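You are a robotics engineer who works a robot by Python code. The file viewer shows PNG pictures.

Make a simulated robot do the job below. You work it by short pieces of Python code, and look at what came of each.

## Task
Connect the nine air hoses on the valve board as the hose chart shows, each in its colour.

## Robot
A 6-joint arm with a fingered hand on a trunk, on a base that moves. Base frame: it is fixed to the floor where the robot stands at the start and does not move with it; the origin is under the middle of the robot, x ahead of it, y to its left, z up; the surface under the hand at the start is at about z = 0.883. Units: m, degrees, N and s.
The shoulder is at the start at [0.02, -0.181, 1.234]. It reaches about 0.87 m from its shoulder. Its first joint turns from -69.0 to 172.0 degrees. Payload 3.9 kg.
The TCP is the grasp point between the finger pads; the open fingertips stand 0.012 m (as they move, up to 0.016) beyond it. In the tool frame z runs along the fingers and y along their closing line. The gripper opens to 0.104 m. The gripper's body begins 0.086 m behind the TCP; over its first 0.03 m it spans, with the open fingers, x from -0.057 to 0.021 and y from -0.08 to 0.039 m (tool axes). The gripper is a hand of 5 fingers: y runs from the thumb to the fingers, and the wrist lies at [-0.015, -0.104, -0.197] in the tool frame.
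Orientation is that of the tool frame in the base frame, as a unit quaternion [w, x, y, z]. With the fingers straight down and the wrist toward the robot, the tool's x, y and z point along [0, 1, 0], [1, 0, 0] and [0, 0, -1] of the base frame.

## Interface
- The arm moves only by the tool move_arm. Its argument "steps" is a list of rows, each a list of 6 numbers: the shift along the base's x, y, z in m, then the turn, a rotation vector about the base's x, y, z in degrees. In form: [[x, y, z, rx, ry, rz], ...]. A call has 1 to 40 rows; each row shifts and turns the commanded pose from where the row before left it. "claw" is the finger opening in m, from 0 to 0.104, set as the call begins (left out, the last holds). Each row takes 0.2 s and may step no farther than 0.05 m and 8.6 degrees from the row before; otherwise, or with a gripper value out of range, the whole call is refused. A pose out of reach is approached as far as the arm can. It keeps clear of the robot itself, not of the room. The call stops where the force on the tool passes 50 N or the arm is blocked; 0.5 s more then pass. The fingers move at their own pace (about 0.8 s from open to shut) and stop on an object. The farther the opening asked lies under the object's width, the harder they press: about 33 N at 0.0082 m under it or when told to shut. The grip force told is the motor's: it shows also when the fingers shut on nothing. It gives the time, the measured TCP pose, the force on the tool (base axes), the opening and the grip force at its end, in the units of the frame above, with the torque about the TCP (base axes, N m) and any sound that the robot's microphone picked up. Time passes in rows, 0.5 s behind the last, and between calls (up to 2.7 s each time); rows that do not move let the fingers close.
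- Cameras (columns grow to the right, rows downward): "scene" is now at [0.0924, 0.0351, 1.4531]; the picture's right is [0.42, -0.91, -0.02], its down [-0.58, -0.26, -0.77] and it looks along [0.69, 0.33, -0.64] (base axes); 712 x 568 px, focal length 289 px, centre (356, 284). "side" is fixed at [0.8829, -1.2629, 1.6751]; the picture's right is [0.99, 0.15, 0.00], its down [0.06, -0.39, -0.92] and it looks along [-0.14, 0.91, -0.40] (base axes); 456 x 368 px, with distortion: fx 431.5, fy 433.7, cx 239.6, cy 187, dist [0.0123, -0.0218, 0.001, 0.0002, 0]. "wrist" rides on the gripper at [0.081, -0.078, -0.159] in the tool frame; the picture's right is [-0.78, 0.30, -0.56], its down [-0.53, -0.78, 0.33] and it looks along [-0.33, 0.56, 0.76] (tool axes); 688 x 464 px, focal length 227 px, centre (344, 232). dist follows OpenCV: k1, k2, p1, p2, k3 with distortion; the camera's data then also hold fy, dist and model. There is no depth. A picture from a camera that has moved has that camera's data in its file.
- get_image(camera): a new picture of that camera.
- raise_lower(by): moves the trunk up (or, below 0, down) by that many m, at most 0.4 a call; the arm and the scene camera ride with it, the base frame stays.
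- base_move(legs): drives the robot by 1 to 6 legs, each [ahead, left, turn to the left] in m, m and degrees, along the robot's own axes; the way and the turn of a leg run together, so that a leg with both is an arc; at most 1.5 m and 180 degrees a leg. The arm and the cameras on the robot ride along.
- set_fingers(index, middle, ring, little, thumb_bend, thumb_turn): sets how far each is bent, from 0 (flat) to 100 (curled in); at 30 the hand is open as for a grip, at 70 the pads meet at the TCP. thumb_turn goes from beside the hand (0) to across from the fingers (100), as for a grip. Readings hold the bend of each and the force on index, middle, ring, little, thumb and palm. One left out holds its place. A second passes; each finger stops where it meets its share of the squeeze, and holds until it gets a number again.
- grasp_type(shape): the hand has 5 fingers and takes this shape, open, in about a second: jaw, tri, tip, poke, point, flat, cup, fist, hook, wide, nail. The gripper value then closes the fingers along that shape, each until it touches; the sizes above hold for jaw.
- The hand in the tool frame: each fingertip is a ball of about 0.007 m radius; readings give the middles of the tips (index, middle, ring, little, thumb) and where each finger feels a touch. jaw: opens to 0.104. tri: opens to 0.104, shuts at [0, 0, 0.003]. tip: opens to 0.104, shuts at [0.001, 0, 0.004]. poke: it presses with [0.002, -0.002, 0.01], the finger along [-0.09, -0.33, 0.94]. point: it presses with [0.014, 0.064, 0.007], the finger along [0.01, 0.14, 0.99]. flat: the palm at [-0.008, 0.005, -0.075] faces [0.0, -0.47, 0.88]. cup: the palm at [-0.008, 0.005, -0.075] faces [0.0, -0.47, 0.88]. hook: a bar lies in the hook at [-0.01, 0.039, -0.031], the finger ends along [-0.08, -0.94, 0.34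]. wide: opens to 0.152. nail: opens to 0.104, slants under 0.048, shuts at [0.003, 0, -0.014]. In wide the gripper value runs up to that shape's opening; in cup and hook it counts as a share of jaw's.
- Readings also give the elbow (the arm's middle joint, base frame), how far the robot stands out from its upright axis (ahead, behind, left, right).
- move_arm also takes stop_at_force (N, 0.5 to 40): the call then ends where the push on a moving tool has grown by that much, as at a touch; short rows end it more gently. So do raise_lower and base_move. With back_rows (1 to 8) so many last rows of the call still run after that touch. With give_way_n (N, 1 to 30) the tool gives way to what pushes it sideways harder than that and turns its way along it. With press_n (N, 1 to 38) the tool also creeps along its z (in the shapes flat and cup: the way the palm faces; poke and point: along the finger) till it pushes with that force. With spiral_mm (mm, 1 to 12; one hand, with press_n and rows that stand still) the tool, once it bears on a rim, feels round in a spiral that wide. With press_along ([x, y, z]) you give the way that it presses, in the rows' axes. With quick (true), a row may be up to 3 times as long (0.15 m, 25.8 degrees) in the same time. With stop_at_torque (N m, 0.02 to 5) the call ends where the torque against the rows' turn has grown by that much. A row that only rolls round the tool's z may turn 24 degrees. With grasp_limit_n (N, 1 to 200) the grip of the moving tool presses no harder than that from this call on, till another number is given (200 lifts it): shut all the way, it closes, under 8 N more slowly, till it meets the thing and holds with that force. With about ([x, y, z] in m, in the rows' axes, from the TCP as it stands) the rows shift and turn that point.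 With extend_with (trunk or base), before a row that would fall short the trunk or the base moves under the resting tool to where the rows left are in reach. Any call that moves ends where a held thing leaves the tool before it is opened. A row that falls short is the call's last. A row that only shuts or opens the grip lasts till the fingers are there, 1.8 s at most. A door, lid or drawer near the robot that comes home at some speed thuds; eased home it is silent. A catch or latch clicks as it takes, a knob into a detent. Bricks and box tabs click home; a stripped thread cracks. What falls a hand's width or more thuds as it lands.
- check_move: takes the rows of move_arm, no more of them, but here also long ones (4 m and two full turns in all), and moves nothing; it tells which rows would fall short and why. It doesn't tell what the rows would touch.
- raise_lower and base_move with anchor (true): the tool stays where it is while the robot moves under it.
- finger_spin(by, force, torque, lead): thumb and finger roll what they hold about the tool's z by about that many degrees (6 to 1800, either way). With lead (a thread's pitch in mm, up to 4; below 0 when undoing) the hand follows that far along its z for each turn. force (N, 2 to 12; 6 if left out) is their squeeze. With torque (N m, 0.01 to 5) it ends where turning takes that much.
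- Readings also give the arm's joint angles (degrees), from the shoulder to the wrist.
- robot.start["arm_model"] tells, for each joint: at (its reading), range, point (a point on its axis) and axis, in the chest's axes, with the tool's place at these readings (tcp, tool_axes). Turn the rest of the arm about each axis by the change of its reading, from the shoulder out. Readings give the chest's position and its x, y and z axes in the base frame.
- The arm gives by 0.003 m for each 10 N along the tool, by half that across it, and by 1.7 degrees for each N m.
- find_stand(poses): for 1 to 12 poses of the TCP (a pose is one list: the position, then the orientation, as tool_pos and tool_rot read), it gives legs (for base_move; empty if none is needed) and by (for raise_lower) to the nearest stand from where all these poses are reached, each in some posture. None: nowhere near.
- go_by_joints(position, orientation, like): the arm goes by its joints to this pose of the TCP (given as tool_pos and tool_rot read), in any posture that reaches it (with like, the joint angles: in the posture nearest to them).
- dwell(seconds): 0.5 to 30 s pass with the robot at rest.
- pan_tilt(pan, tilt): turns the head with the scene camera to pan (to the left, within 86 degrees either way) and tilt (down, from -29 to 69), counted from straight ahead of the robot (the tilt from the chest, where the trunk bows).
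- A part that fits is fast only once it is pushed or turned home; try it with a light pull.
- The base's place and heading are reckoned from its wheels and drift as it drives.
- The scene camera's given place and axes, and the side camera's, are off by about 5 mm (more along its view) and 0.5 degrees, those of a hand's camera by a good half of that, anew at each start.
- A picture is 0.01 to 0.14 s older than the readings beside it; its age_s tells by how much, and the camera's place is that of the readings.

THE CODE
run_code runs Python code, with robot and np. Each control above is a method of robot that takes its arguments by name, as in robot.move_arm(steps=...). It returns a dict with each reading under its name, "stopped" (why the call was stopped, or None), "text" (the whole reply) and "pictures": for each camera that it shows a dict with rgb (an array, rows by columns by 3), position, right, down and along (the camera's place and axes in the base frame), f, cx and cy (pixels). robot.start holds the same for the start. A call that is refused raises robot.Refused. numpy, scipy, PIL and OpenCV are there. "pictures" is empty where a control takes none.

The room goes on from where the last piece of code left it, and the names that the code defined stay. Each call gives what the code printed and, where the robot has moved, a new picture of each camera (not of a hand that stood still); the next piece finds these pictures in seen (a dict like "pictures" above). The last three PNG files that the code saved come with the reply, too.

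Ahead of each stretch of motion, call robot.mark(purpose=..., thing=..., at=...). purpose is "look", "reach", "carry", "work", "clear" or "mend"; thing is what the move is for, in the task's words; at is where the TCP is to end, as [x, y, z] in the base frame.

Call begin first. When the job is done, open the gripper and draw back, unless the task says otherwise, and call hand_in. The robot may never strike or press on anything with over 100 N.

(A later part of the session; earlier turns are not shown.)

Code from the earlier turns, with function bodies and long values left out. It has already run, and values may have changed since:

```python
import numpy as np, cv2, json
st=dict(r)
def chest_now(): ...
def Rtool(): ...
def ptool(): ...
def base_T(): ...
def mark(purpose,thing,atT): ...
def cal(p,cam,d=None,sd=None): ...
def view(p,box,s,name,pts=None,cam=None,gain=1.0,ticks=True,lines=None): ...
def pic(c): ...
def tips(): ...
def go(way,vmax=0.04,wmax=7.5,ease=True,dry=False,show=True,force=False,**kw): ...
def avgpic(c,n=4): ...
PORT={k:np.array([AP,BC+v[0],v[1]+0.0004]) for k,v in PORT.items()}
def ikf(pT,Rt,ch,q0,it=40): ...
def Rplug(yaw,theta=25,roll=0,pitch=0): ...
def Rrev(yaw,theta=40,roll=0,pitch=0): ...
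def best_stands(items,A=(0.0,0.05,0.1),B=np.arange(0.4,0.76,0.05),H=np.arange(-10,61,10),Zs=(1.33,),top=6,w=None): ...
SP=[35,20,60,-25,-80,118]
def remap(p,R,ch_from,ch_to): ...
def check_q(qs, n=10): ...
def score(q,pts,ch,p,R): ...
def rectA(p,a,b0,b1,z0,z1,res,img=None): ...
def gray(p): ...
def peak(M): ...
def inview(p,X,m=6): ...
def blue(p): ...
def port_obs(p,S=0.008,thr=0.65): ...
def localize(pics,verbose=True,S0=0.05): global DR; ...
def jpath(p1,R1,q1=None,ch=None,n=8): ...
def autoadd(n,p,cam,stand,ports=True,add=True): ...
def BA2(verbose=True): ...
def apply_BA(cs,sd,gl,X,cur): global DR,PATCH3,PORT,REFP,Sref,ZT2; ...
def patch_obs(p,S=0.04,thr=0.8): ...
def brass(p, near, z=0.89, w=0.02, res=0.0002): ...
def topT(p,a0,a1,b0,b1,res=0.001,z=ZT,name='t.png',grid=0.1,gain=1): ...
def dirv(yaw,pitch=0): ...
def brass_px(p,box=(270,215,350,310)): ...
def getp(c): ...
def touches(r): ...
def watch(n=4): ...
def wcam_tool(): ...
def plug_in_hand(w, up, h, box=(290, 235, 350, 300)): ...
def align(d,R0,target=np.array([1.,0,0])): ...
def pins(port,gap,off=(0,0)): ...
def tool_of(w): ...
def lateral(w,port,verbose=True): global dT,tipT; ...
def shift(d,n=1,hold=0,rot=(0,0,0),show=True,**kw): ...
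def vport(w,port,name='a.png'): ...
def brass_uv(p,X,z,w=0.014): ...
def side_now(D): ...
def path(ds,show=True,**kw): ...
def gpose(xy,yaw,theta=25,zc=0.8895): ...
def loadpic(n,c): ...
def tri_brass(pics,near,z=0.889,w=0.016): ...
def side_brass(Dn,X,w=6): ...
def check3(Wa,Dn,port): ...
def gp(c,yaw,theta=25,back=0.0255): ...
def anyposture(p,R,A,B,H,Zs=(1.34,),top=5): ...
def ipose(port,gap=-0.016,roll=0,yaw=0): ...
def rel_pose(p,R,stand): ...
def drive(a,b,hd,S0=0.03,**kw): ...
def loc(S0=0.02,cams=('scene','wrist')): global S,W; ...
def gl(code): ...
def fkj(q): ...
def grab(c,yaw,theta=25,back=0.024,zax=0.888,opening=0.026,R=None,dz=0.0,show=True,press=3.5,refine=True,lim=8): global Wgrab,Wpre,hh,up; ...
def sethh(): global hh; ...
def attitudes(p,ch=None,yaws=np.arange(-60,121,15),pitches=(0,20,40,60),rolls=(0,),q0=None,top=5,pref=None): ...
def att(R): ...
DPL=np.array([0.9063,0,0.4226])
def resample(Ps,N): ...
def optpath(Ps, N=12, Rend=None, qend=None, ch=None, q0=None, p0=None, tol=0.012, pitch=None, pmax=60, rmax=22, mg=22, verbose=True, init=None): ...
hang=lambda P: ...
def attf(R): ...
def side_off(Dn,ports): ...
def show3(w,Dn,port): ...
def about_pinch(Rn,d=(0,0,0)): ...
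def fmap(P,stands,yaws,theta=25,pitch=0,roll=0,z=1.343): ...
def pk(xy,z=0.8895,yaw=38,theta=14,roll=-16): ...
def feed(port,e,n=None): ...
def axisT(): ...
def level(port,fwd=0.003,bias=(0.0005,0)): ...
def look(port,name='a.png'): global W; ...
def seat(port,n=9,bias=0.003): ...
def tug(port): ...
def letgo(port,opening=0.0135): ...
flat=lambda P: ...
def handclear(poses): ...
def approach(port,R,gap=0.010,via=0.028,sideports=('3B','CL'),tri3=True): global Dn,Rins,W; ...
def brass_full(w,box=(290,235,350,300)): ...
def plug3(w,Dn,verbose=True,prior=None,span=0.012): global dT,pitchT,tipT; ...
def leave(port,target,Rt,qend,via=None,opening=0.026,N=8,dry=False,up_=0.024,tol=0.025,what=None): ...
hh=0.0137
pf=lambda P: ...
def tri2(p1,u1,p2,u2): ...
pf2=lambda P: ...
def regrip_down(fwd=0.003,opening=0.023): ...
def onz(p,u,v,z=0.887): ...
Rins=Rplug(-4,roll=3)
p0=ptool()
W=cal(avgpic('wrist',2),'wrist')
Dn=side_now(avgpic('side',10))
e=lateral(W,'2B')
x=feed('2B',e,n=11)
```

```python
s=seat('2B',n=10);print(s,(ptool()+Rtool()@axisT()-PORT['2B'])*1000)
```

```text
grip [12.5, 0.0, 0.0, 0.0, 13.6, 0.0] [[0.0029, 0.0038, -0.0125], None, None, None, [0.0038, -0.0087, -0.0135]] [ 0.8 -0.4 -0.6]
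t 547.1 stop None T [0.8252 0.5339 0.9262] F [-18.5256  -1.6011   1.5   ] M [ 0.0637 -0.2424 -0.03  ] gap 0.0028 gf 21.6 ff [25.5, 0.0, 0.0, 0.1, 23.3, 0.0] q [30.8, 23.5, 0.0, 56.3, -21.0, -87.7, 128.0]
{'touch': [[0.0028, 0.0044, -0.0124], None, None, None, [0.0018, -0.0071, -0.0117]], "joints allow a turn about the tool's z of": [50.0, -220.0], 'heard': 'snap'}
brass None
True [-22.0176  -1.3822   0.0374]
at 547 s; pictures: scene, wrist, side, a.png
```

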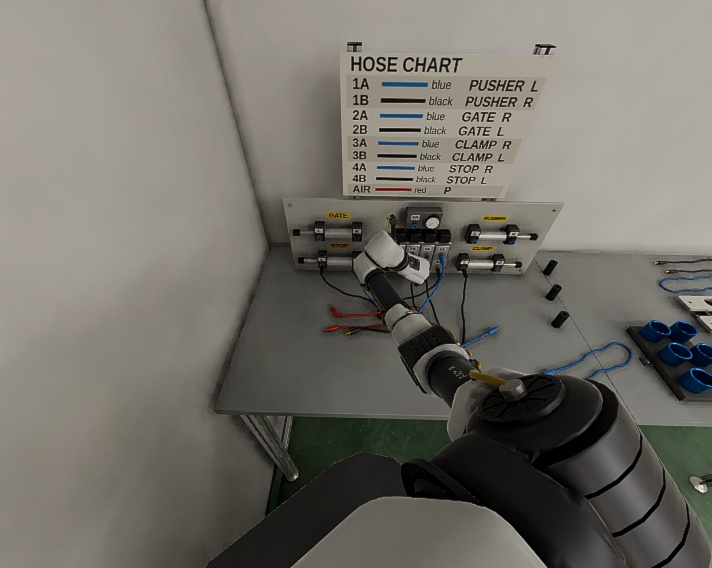

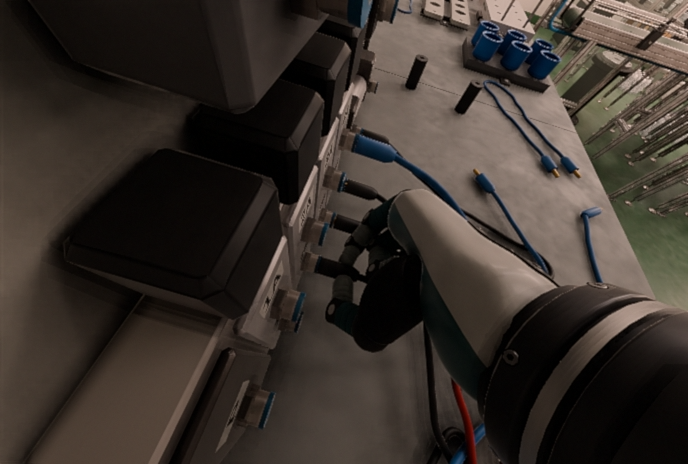

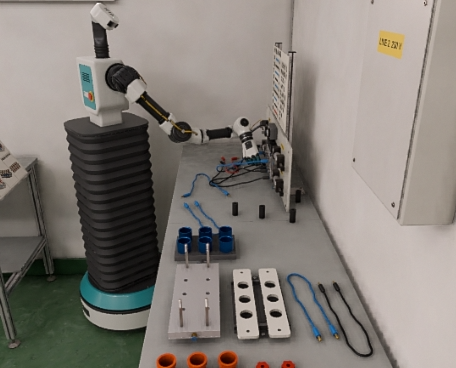

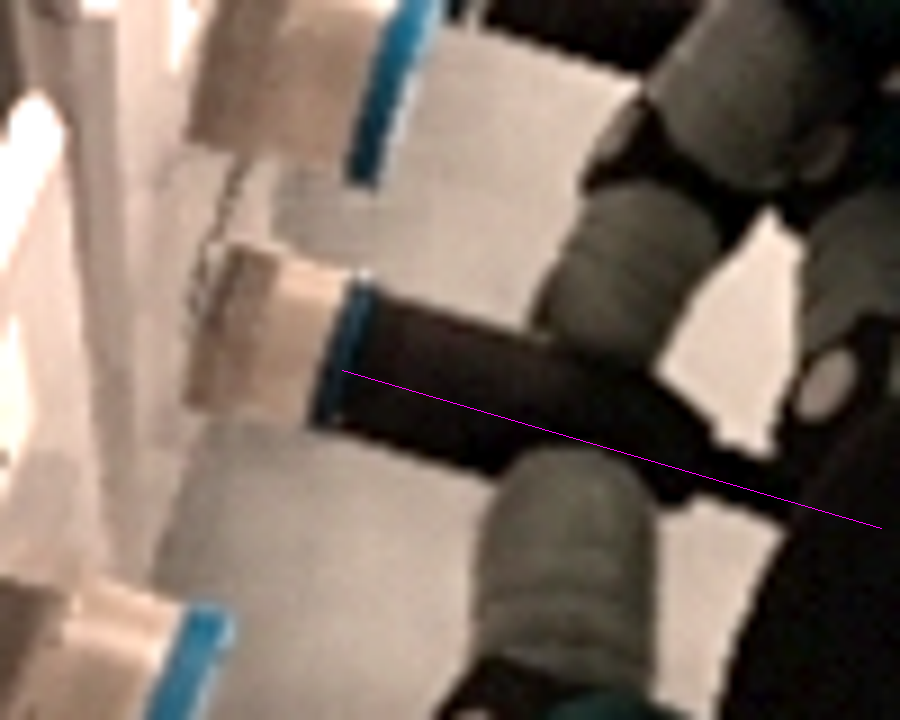

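```python
tug('2B')
S=cal(avgpic('scene',5),'scene')
topT(S,0.52,0.84,0.55,0.90,0.0004,z=0.886,name='t.png',gain=1.7,grid=0.05)
print(brass(S,(0.632,0.735),z=0.887,w=0.014))
```

```text
pull [ 4.6 -2.6 -1.3] back [-0.013  -0.0008  0.0006]
brass None
(array([0.6299, 0.7253]), np.float64(3.719644525209162), array([0.0095, 0.0139]))
at 548 s; pictures: scene, wrist, side, b.png, t.png
```

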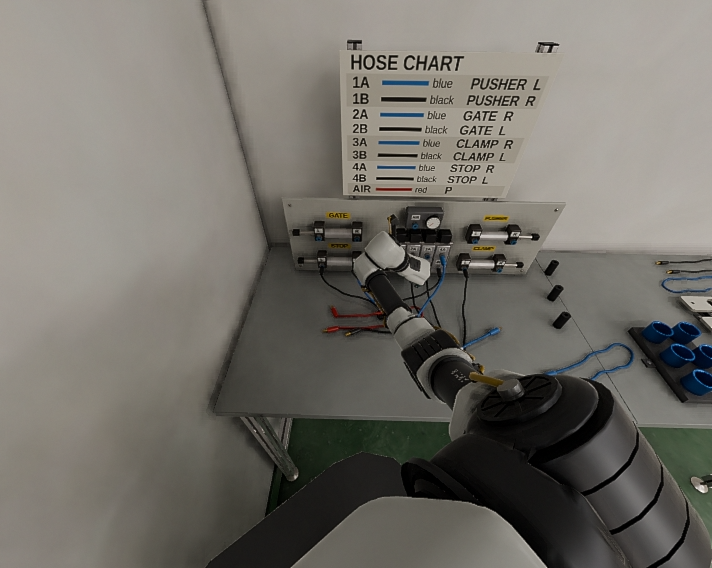

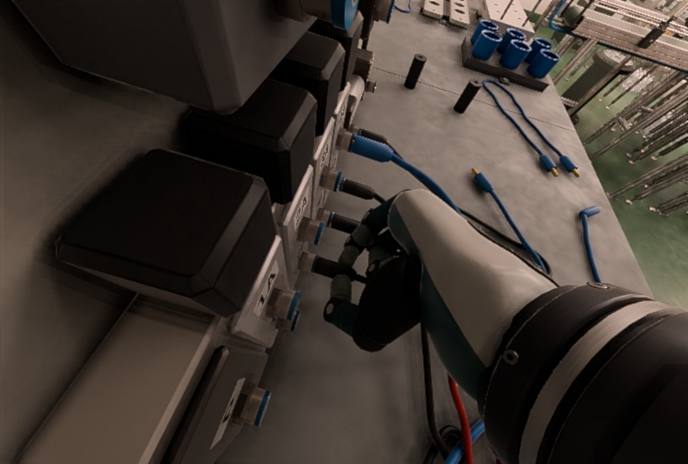

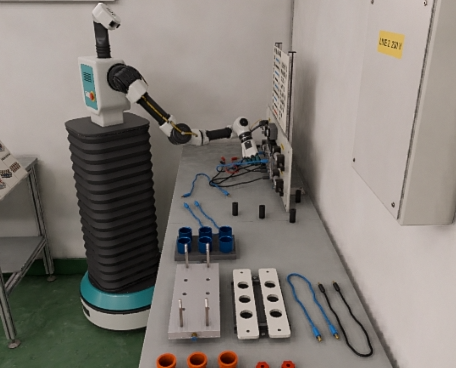

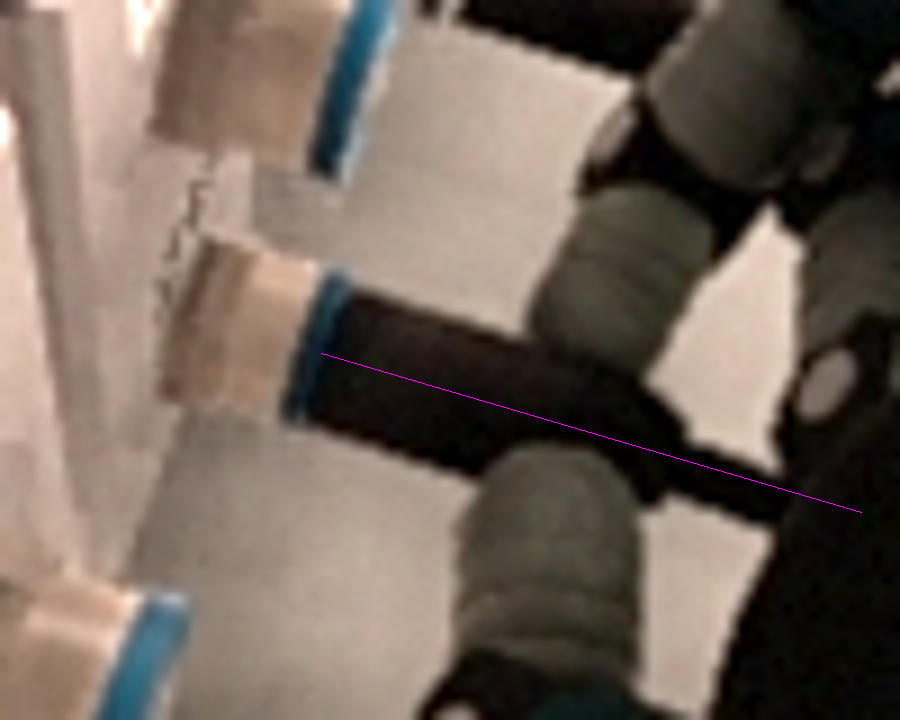

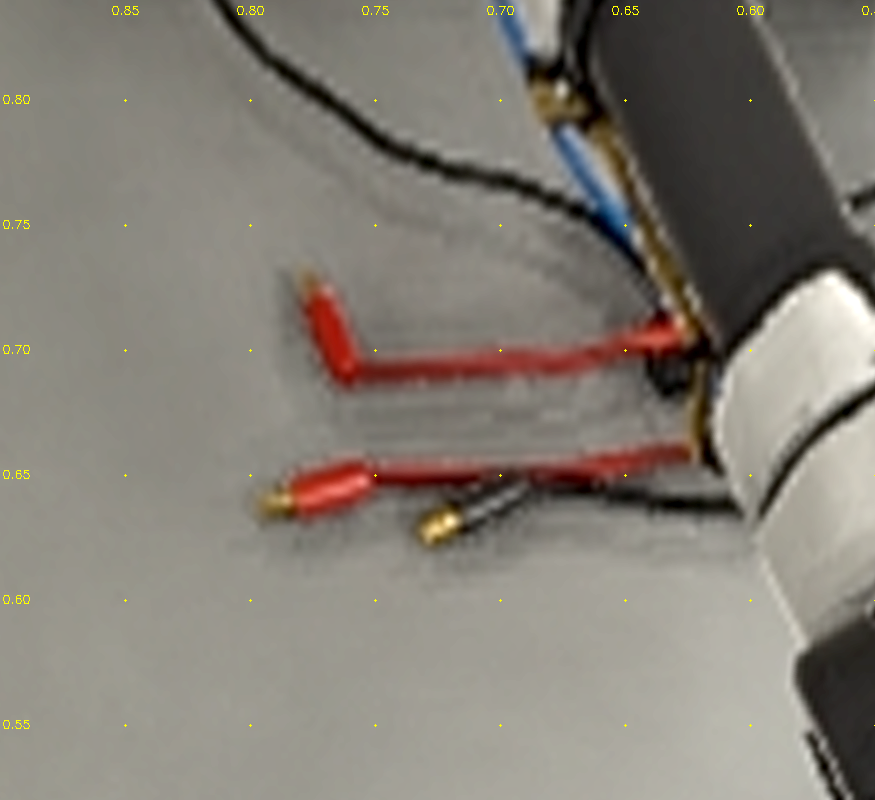

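```python
fmap([0.63,0.71,0.875],[base_T()],list(range(80,180,10)))
ch=chest_now()
for nm,(p,R) in [('GL r0',ipose('GL',-0.025,0)),('GL r10',ipose('GL',-0.025,10)),('GL r20',ipose('GL',-0.025,20)),('GL r10 p8',(ipose('GL',-0.025,10)[0],Rplug(0,roll=10,pitch=8)))]:
    q,e_,pts=ikf(p,R,ch,SP);print(nm,q.round(),round(e_,3),round(score(q,pts,ch,p,R)))
Rt=Rplug(122);tg=gp((0.630,0.725),122,back=0.008)[0]+[0,0,0.05];qe,e_,_=ikf(tg,Rt,ch,[0,50,100,50,-50,20]);print(qe.round(),e_)
leave('2B',tg,Rt,qe,via=[ptool()+[-0.06,0.02,0.07],np.array([0.68,0.65,1.0])],N=12,dry=True)
```

```text
P [0.63  0.71  0.875] th 25
                      80  90 100 110 120 130 140 150 160 170
(0.1, 0.71, 36.41)    35  34  35  36  38  42  47  46  37  28
GL r0 [ 74.  -1.  11. -44. -84. 144.] 0.344 -9
GL r10 [ 67.   1.  20. -35. -87. 138.] 0.0 0
GL r20 [ 60.   3.  37. -26. -91. 135.] 0.0 17
GL r10 p8 [ 58.  -0.  35. -40. -87. 139.] 0.0 15
[ -6.  37. 111.  47. -58.  23.] 7.641893984342345e-05
[0.799 0.54  0.966] [5 1 3] [ 20  27  79 -16 -94 120] off 0.006 clr 0.17
[0.782 0.548 0.981] [16  1  2] [ 14  29  90 -13 -94 113] off 0.007 clr 0.18
[0.763 0.56  0.993] [26  0  1] [  8  32 100  -9 -92 107] off 0.007 clr 0.19
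[0.744 0.579 0.998] [37 -1  1] [  3  34 107  -4 -90 101] off 0.003 clr 0.2
[0.725 0.599 0.999] [48 -2  1] [  0  36 112   1 -86  95] off 0.002 clr 0.21
[0.709 0.621 0.999] [60 -3  1] [ -3  38 116   7 -83  88] off 0.003 clr 0.21
[0.694 0.642 0.998] [71 -4  2] [ -5  40 118  13 -79  80] off 0.006 clr 0.22
[0.68  0.661 0.99 ] [82 -4  3] [ -6  40 119  19 -74  71] off 0.007 clr 0.22
[0.667 0.677 0.975] [93 -4  4] [ -6  40 118  26 -70  60] off 0.005 clr 0.23
[0.655 0.692 0.958] [103  -3   4] [ -6  40 116  33 -66  49] off 0.003 clr 0.22
[0.643 0.707 0.941] [113  -1   3] [ -6  38 113  40 -62  36] off 0.002 clr 0.22
[0.633 0.722 0.925] [122   0   0] [ -6  37 111  47 -58  23] off 0.0 clr 0.21
rows 20 err 0.0 qmin [ -6.  24.  61. -20. -94.  23.] qmax [ 29.  41. 119.  47. -58. 128.] qend [ -6.  37. 111.  47. -58.  23.] step 10.0 elbow minz 1.066 wrist max a,b 0.73 0.635
    hand a<=0.827 (end 0.713) z>=0.935 b<=0.743 | cam a<=0.847
at 548 s; pictures: scene, wrist, side
```

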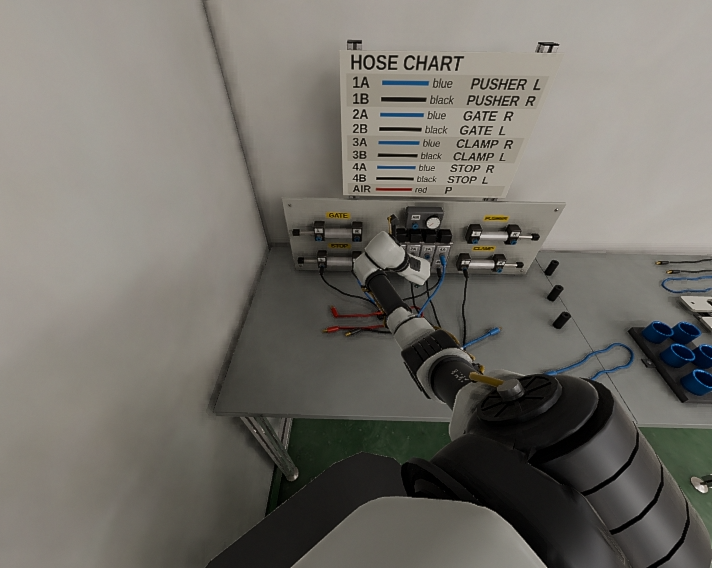

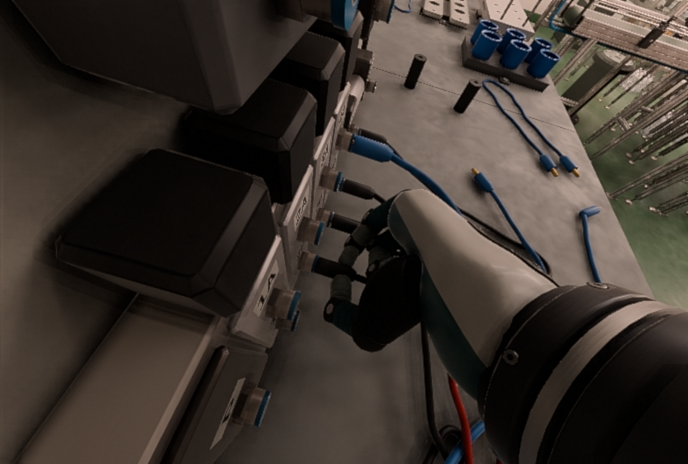

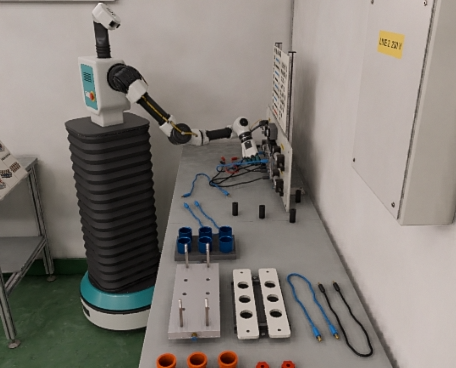

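```python
leave('2B',tg,Rt,qe,via=[ptool()+[-0.06,0.025,0.07],np.array([0.68,0.65,1.0])],N=12,what=('second plug of the black hose',gp((0.630,0.725),122)[0]))
W=cal(avgpic('wrist',3),'wrist');S=cal(avgpic('scene',2),'scene')
topT(W,0.57,0.73,0.63,0.81,0.0002,z=0.887,name='t2.png',gain=2,grid=0.02)
print(brass(W,(0.630,0.725),z=0.887,w=0.014),st['fingertips'])
```

```text
rows 20 err 0.0 qmin [ -6.  24.  61. -20. -94.  23.] qmax [ 29.  41. 119.  47. -58. 128.] qend [ -6.  37. 111.  47. -58.  23.] step 10.0 elbow minz 1.066 wrist max a,b 0.73 0.635
    hand a<=0.827 (end 0.713) z>=0.935 b<=0.743 | cam a<=0.847
open 0.0117 [0.0, 0.0, 0.0, 0.0, 0.0, 0.0] [ 0.1 -0.6 -0.9]
t 554.7 stop None T [0.6327 0.7237 0.9252] F [-0.4112 -0.4134  0.4   ] M [-0.0048 -0.0194 -0.02  ] gap 0.0257 gf 0.1 ff [0.0, 0.0, 0.1, 0.0, 0.0, 0.1] q [-5.3, 36.5, 0.0, 110.8, 47.3, -58.6, 23.3]
{"joints allow a turn about the tool's z of": [90.0, -110.0]}
(array([0.6267, 0.7284]), np.float64(30.981589328430033), array([0.0053, 0.006 ])) [[0.0017, 0.0195, -0.0125], [-0.008, -0.0034, -0.0471], [-0.0248, -0.007, -0.055], [-0.0365, -0.0077, -0.0615], [0.0025, -0.021, -0.0152]]
at 555 s; pictures: scene, wrist, side, t2.png
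```

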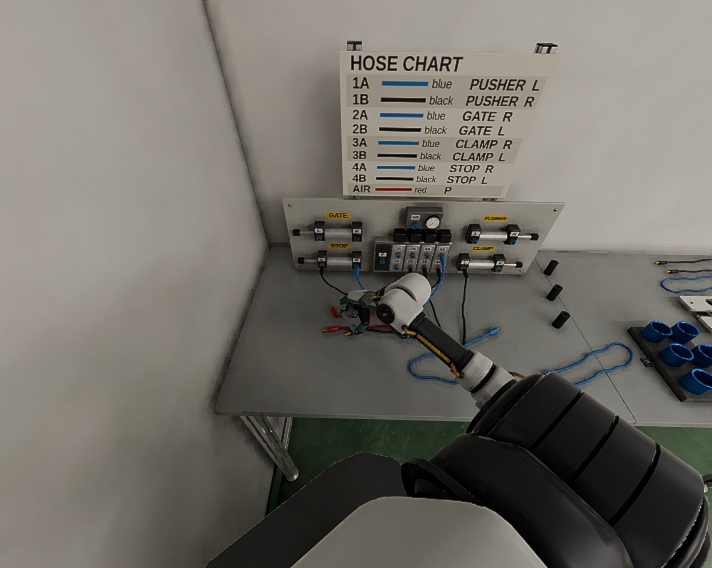

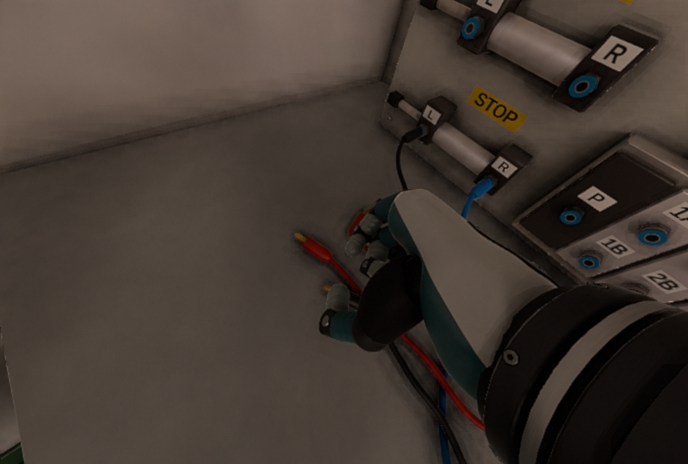

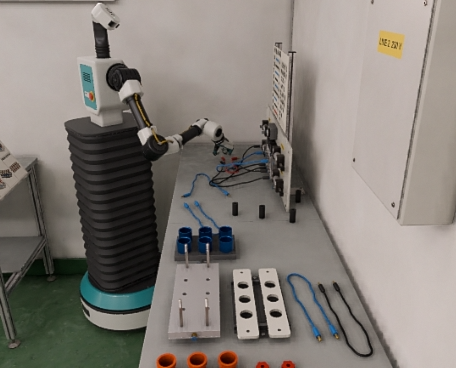

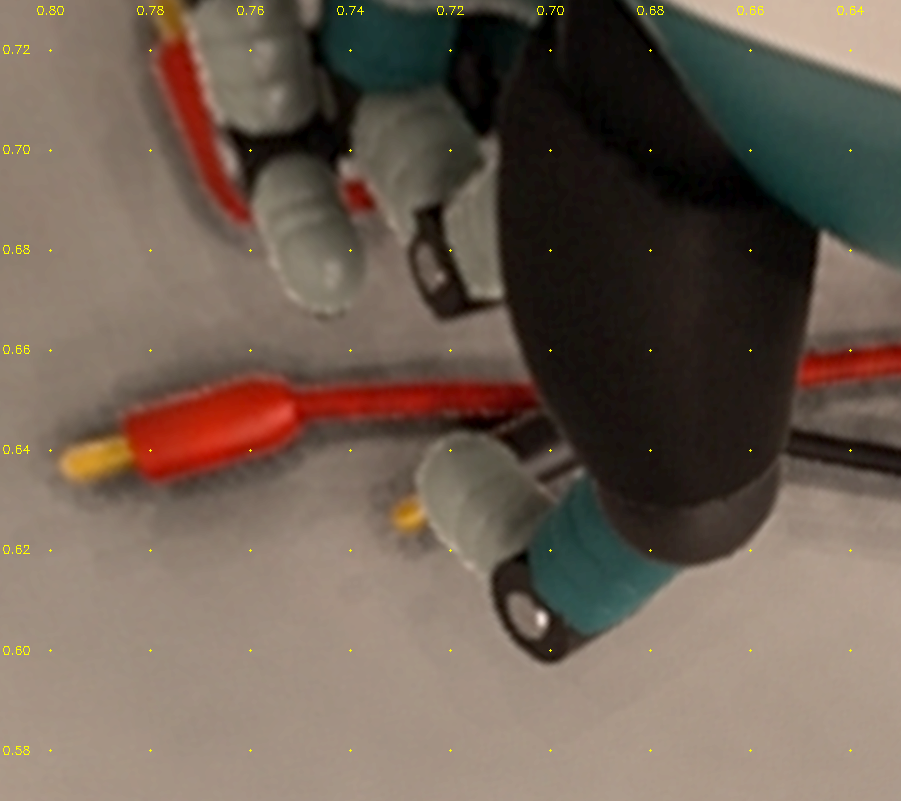

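```python
Rn=Rplug(122,23);ix=np.array(st['fingertips'][0])
def ipos(xy,z=0.8893,R=None):
    R=Rn if R is None else R;return np.r_[xy[0],xy[1],z]-R@ix,R
p,R=ipos((0.6405,0.7275))
go([(p+[0,0,0.014],R),(p+[0,0,0.005],R)],vmax=0.02,show=False);print(tips()[0])
r=path([(p-ptool())/2]*2,stop_at_force=3,show=False);print(tips()[0],touches(r),r['stopped'])
if not r['stopped']:
    mark('work','draw the black plug away from the red tube',ipos((0.617,0.713))[0])
    r=path([np.r_[dirv(214)[:2]*0.007,0]]*4,show=False);print(tips()[0],touches(r))
    W=cal(avgpic('wrist',2),'wrist')
    topT(W,0.56,0.70,0.64,0.80,0.0002,z=0.887,name='t2.png',gain=2.4,grid=0.02)
    print(brass(W,(0.61,0.712),z=0.887,w=0.018))
```

```text
[0.6406 0.7246 0.8934]
[0.6426 0.7295 0.8902] [] None
[0.619  0.713  0.8907] []
(array([0.6023, 0.7058]), np.float64(148.243288211375), array([0.0084, 0.0162]))
at 558 s; pictures: scene, wrist, side, t2.png
```

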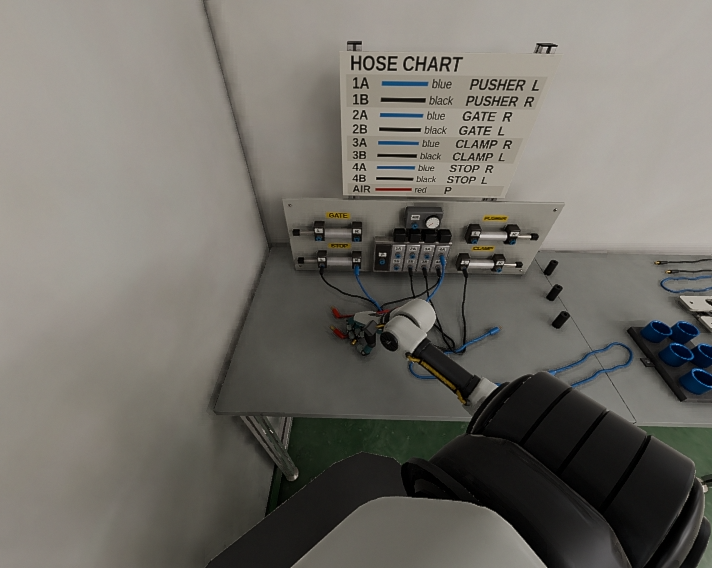

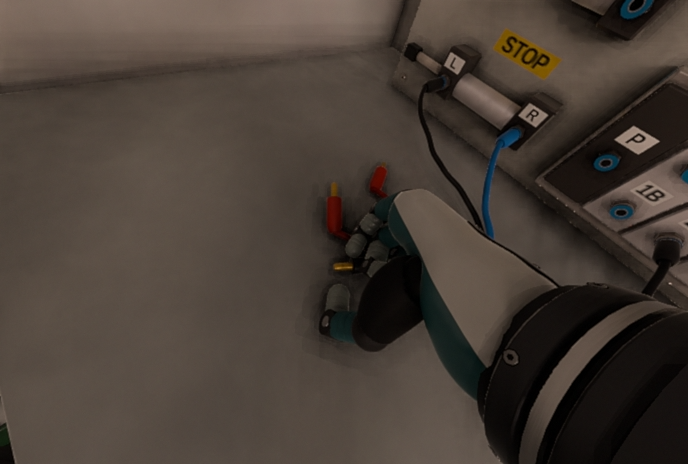

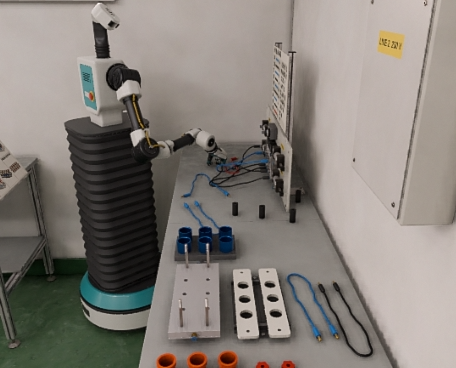

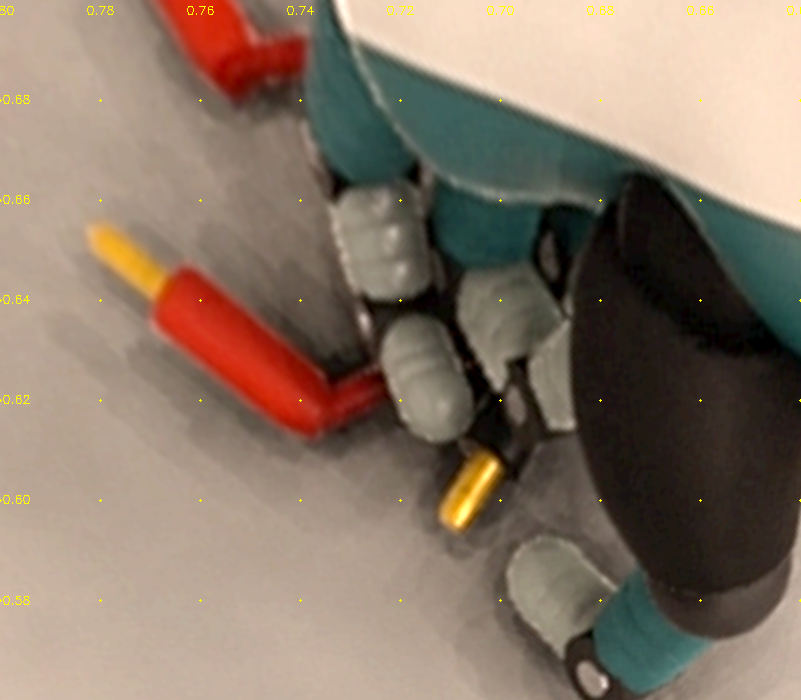

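```python
c=np.array([0.6023,0.7058]);pg,Rg=gp(c,148,23,back=0.026)
mark('reach','second plug of the black hose',pg)
go([(ptool()+[0,0,0.016],Rtool()),(pg+[0,0,0.028],Rg)],vmax=0.02)
W=cal(avgpic('wrist',3),'wrist');S=cal(avgpic('scene',3),'scene')
topT(W,0.56,0.70,0.62,0.80,0.0002,z=0.887,name='t2.png',gain=2.4,grid=0.02)
topT(S,0.56,0.70,0.62,0.80,0.0002,z=0.887,name='t.png',gain=1.7,grid=0.02)
print(brass(W,c,z=0.887,w=0.018))
```

```text
rows 6 err 0.0 qmin [-12.  34.  99.  42. -66. -12.] qmax [  0.  42. 111.  72. -54.  21.] qend [  0.  42.  99.  72. -66. -12.] step 10.0 elbow minz 1.066 wrist max a,b 0.644 0.573
    hand a<=0.719 (end 0.719) z>=0.895 b<=0.740 | cam a<=0.579
t 559.9 stop None T [0.6212 0.6946 0.9048] F [-0.4625  0.6294  0.    ] M [ 0.0097 -0.0024  0.01  ] gap 0.0255 gf 0.0 ff [0.0, 0.1, 0.0, 0.0, 0.0, 0.0] q [-0.5, 42.5, 0.0, 100.4, 72.5, -65.9, -11.6]
{"joints allow a turn about the tool's z of": [110.0, -70.0]}
(array([0.6017, 0.7063]), np.float64(151.96409877460866), array([0.0079, 0.0156]))
at 560 s; pictures: scene, wrist, side, t2.png, t.png
```

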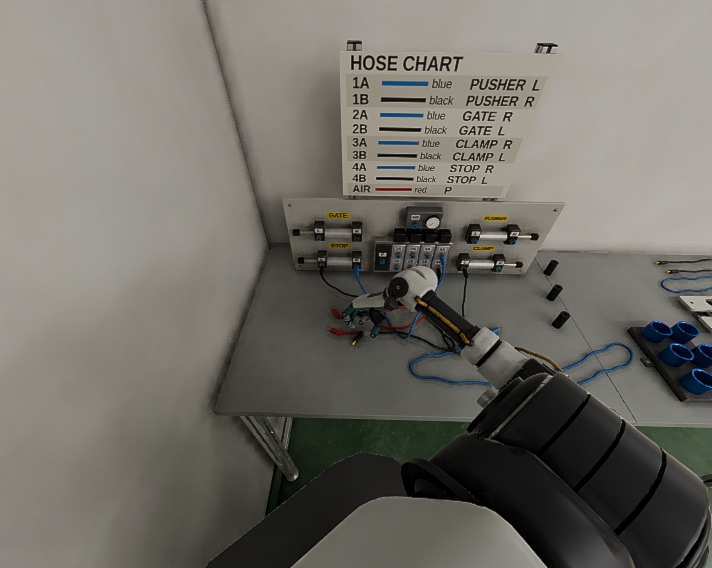

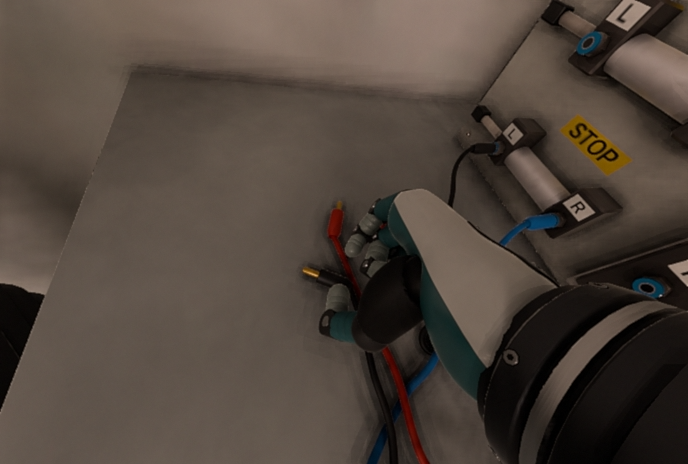

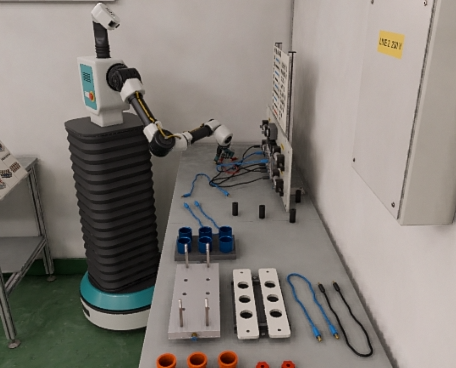

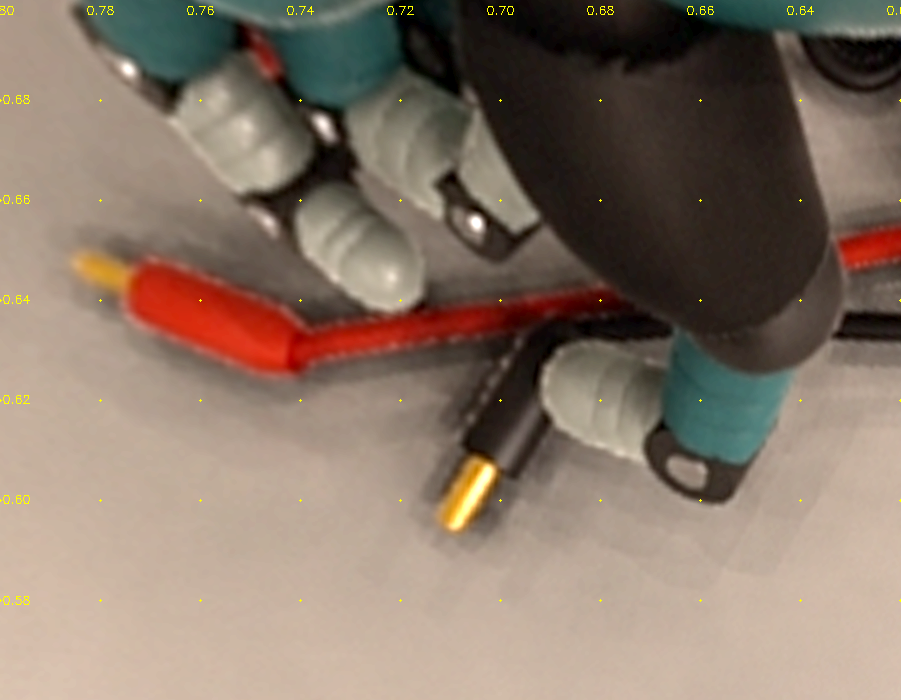

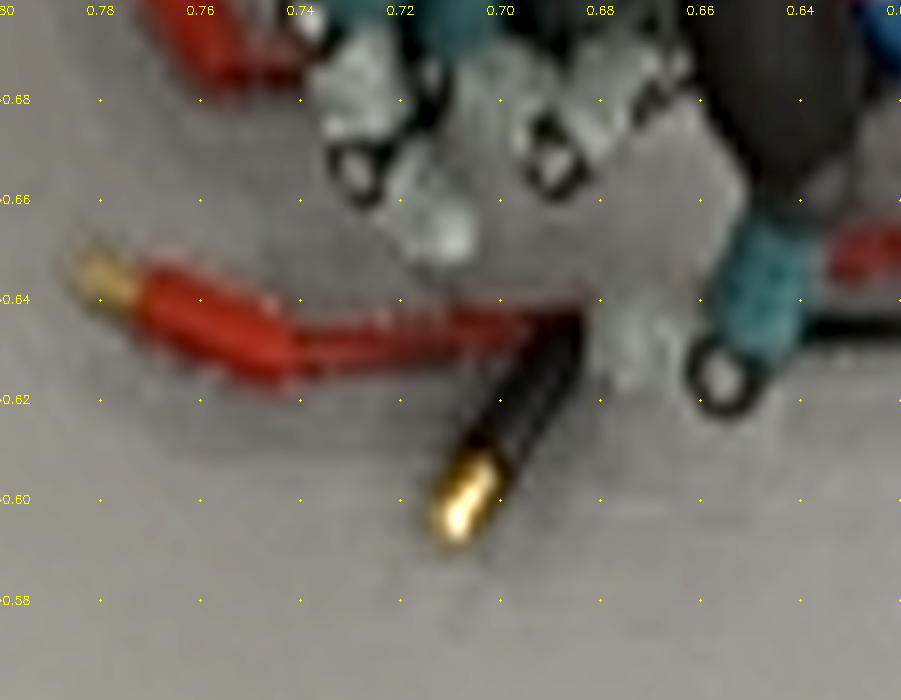

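```python
c=np.array([0.6017,0.7063]);pg,Rg=gp(c,152,23,back=0.0215);pg=pg+dirv(242)*0.0015
r=go([(pg+[0,0,0.008],Rg)],vmax=0.012,claw=0.020,show=False);print(tips()[[0,4]])
d=pg-ptool();r=path([[d[0]/2,d[1]/2,-0.003]]*2+[[0,0,-0.0015]]*4,stop_at_force=3);print(tips()[[0,4]],touches(r))
W0=getp('wrist');view(W0,(280,215,390,315),8,'a.png',gain=3)
```

```text
[[0.6286 0.7115 0.8952]
 [0.6144 0.68   0.8947]]
t 562.6 stop stopped in row 4: the force on the tool changed by as much as was asked; the commanded pose now lies on the row's line, as far along as the tool got T [0.617  0.6958 0.8778] F [-0.1462  0.2422  3.1   ] M [ 0.034 -0.029 -0.02 ] gap 0.0204 gf 0.1 ff [0.1, 0.1, 0.1, 0.0, 0.0, 0.0] q [1.2, 38.7, 0.0, 95.2, 72.6, -67.9, -19.3]
{"joints allow a turn about the tool's z of": [120.0, -70.0], 'stopped in row 4': "the force on the tool changed by as much as was asked; the commanded pose now lies on the row's line, as far along as the tool got"}
[[0.6263 0.7096 0.8914]
 [0.6133 0.6776 0.8916]] []
at 563 s; pictures: scene, wrist, side, a.png
```

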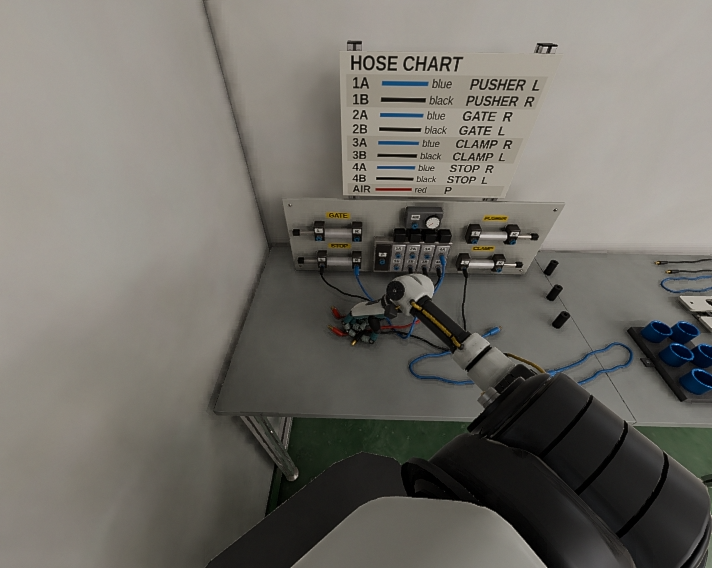

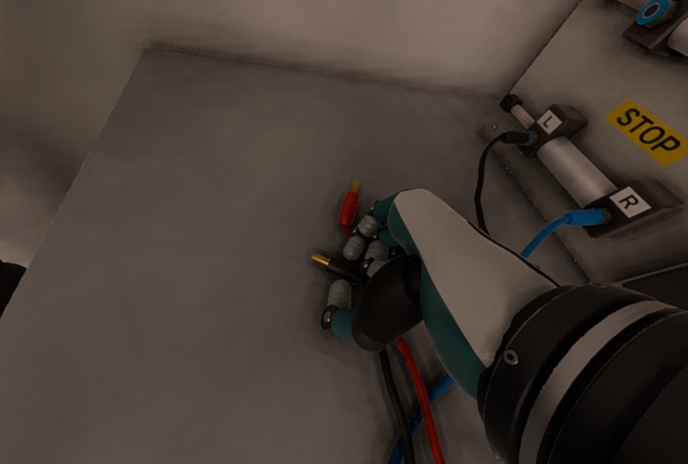

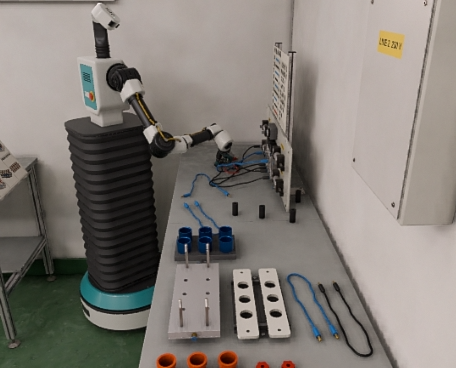

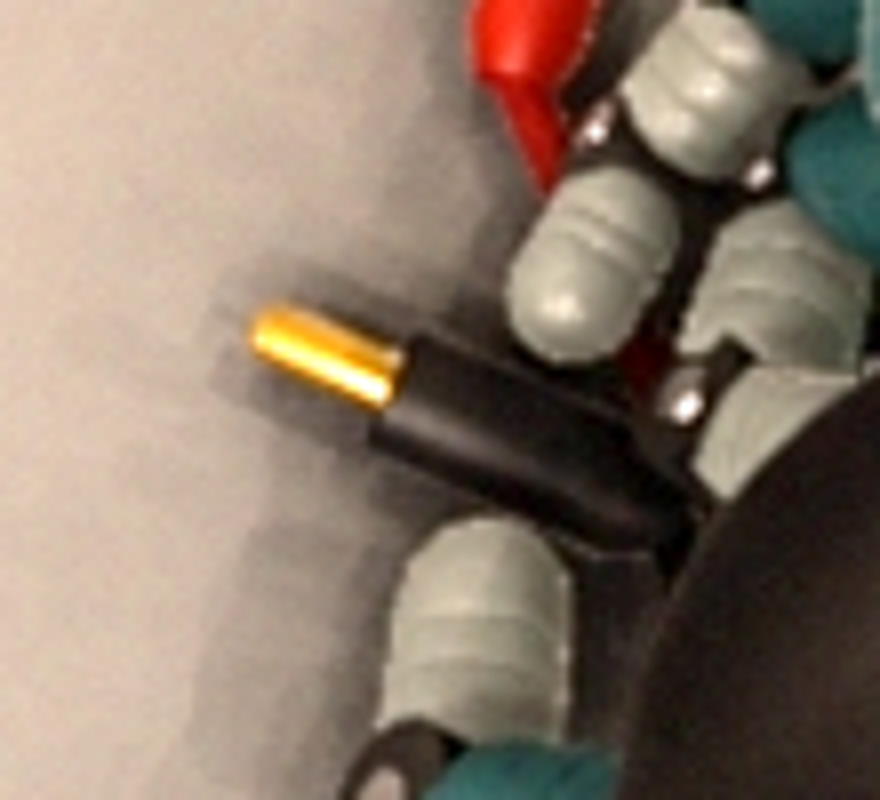

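```python
s=dirv(225)
r=path([s*0.002+[0,0,0.0008],s*0.003]+[[0,0,-0.0013]]*5,stop_at_force=4.5);print(tips()[[0,4]],touches(r))
W0=getp('wrist');view(W0,(280,215,390,315),8,'a.png',gain=3)
```

```text
t 564.4 stop stopped in row 7: the force on the tool changed by as much as was asked; the commanded pose now lies on the row's line, as far along as the tool got T [0.6136 0.6928 0.8758] F [-0.5563 -0.5836  2.    ] M [-0.0096 -0.0388 -0.03  ] gap 0.0204 gf 0.2 ff [0.0, 0.0, 0.0, 0.1, 0.0, 0.1] q [0.0, 39.4, 0.0, 96.1, 72.9, -67.1, -19.1]
{"joints allow a turn about the tool's z of": [120.0, -70.0], 'stopped in row 7': "the force on the tool changed by as much as was asked; the commanded pose now lies on the row's line, as far along as the tool got"}
[[0.624  0.706  0.89  ]
 [0.6098 0.6746 0.8896]] []
at 564 s; pictures: scene, wrist, side, a.png
```

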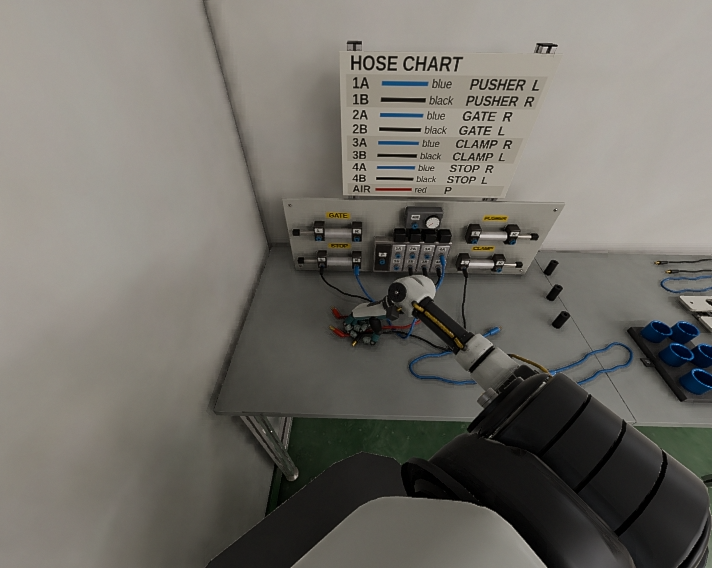

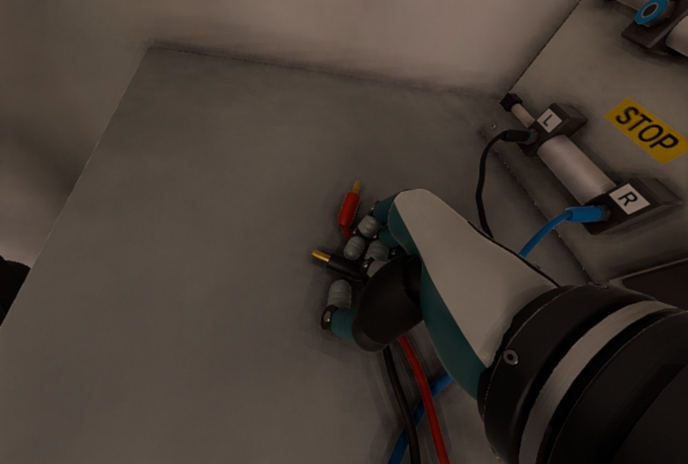

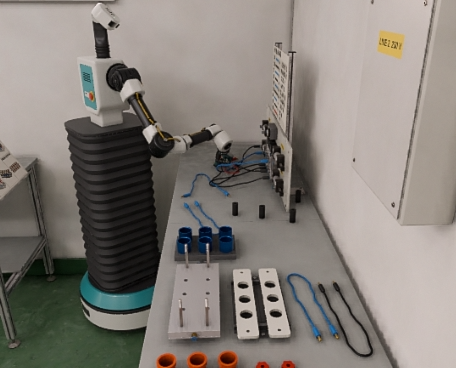

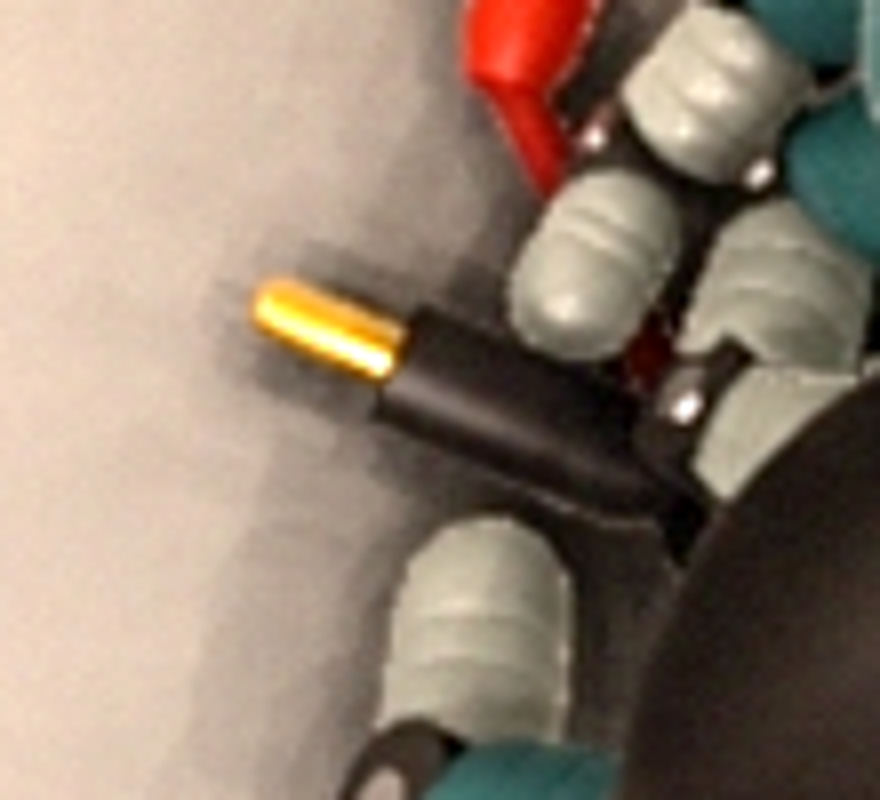

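```python
r=path([[0,0,0]]*5,claw=0,grasp_limit_n=8,press_n=4.5,press_along=[0,0,-1]);print(tips()[[0,4]],touches(r))
W1=getp('wrist');view(W1,(280,215,390,315),8,'a.png',gain=3);print(brass_px(W1,(290,235,350,300)))
```

```text
t 566.8 stop None T [0.6135 0.6931 0.8753] F [-1.3384  1.67    4.1   ] M [ 0.0317 -0.08    0.07  ] gap 0.0097 gf 8.5 ff [6.6, 0.0, 0.0, 0.1, 5.9, 0.0] q [0.2, 39.3, 0.0, 95.9, 72.9, -67.2, -19.3]
{'mean force': [-0.22, 1.62, 4.02], 'touch': [[0.0018, 0.0058, -0.0111], None, None, None, [0.002, -0.0067, -0.0126]], "joints allow a turn about the tool's z of": [120.0, -70.0]}
[[0.621  0.7016 0.889 ]
 [0.6105 0.6804 0.8917]] [[0.6186, 0.6969, 0.8862], None, None, None, [0.613, 0.6857, 0.8877]]
(array([318.5, 262.5]), np.float64(17.0), array([ 9. , 19.3]))
at 567 s; pictures: scene, wrist, side, a.png
```

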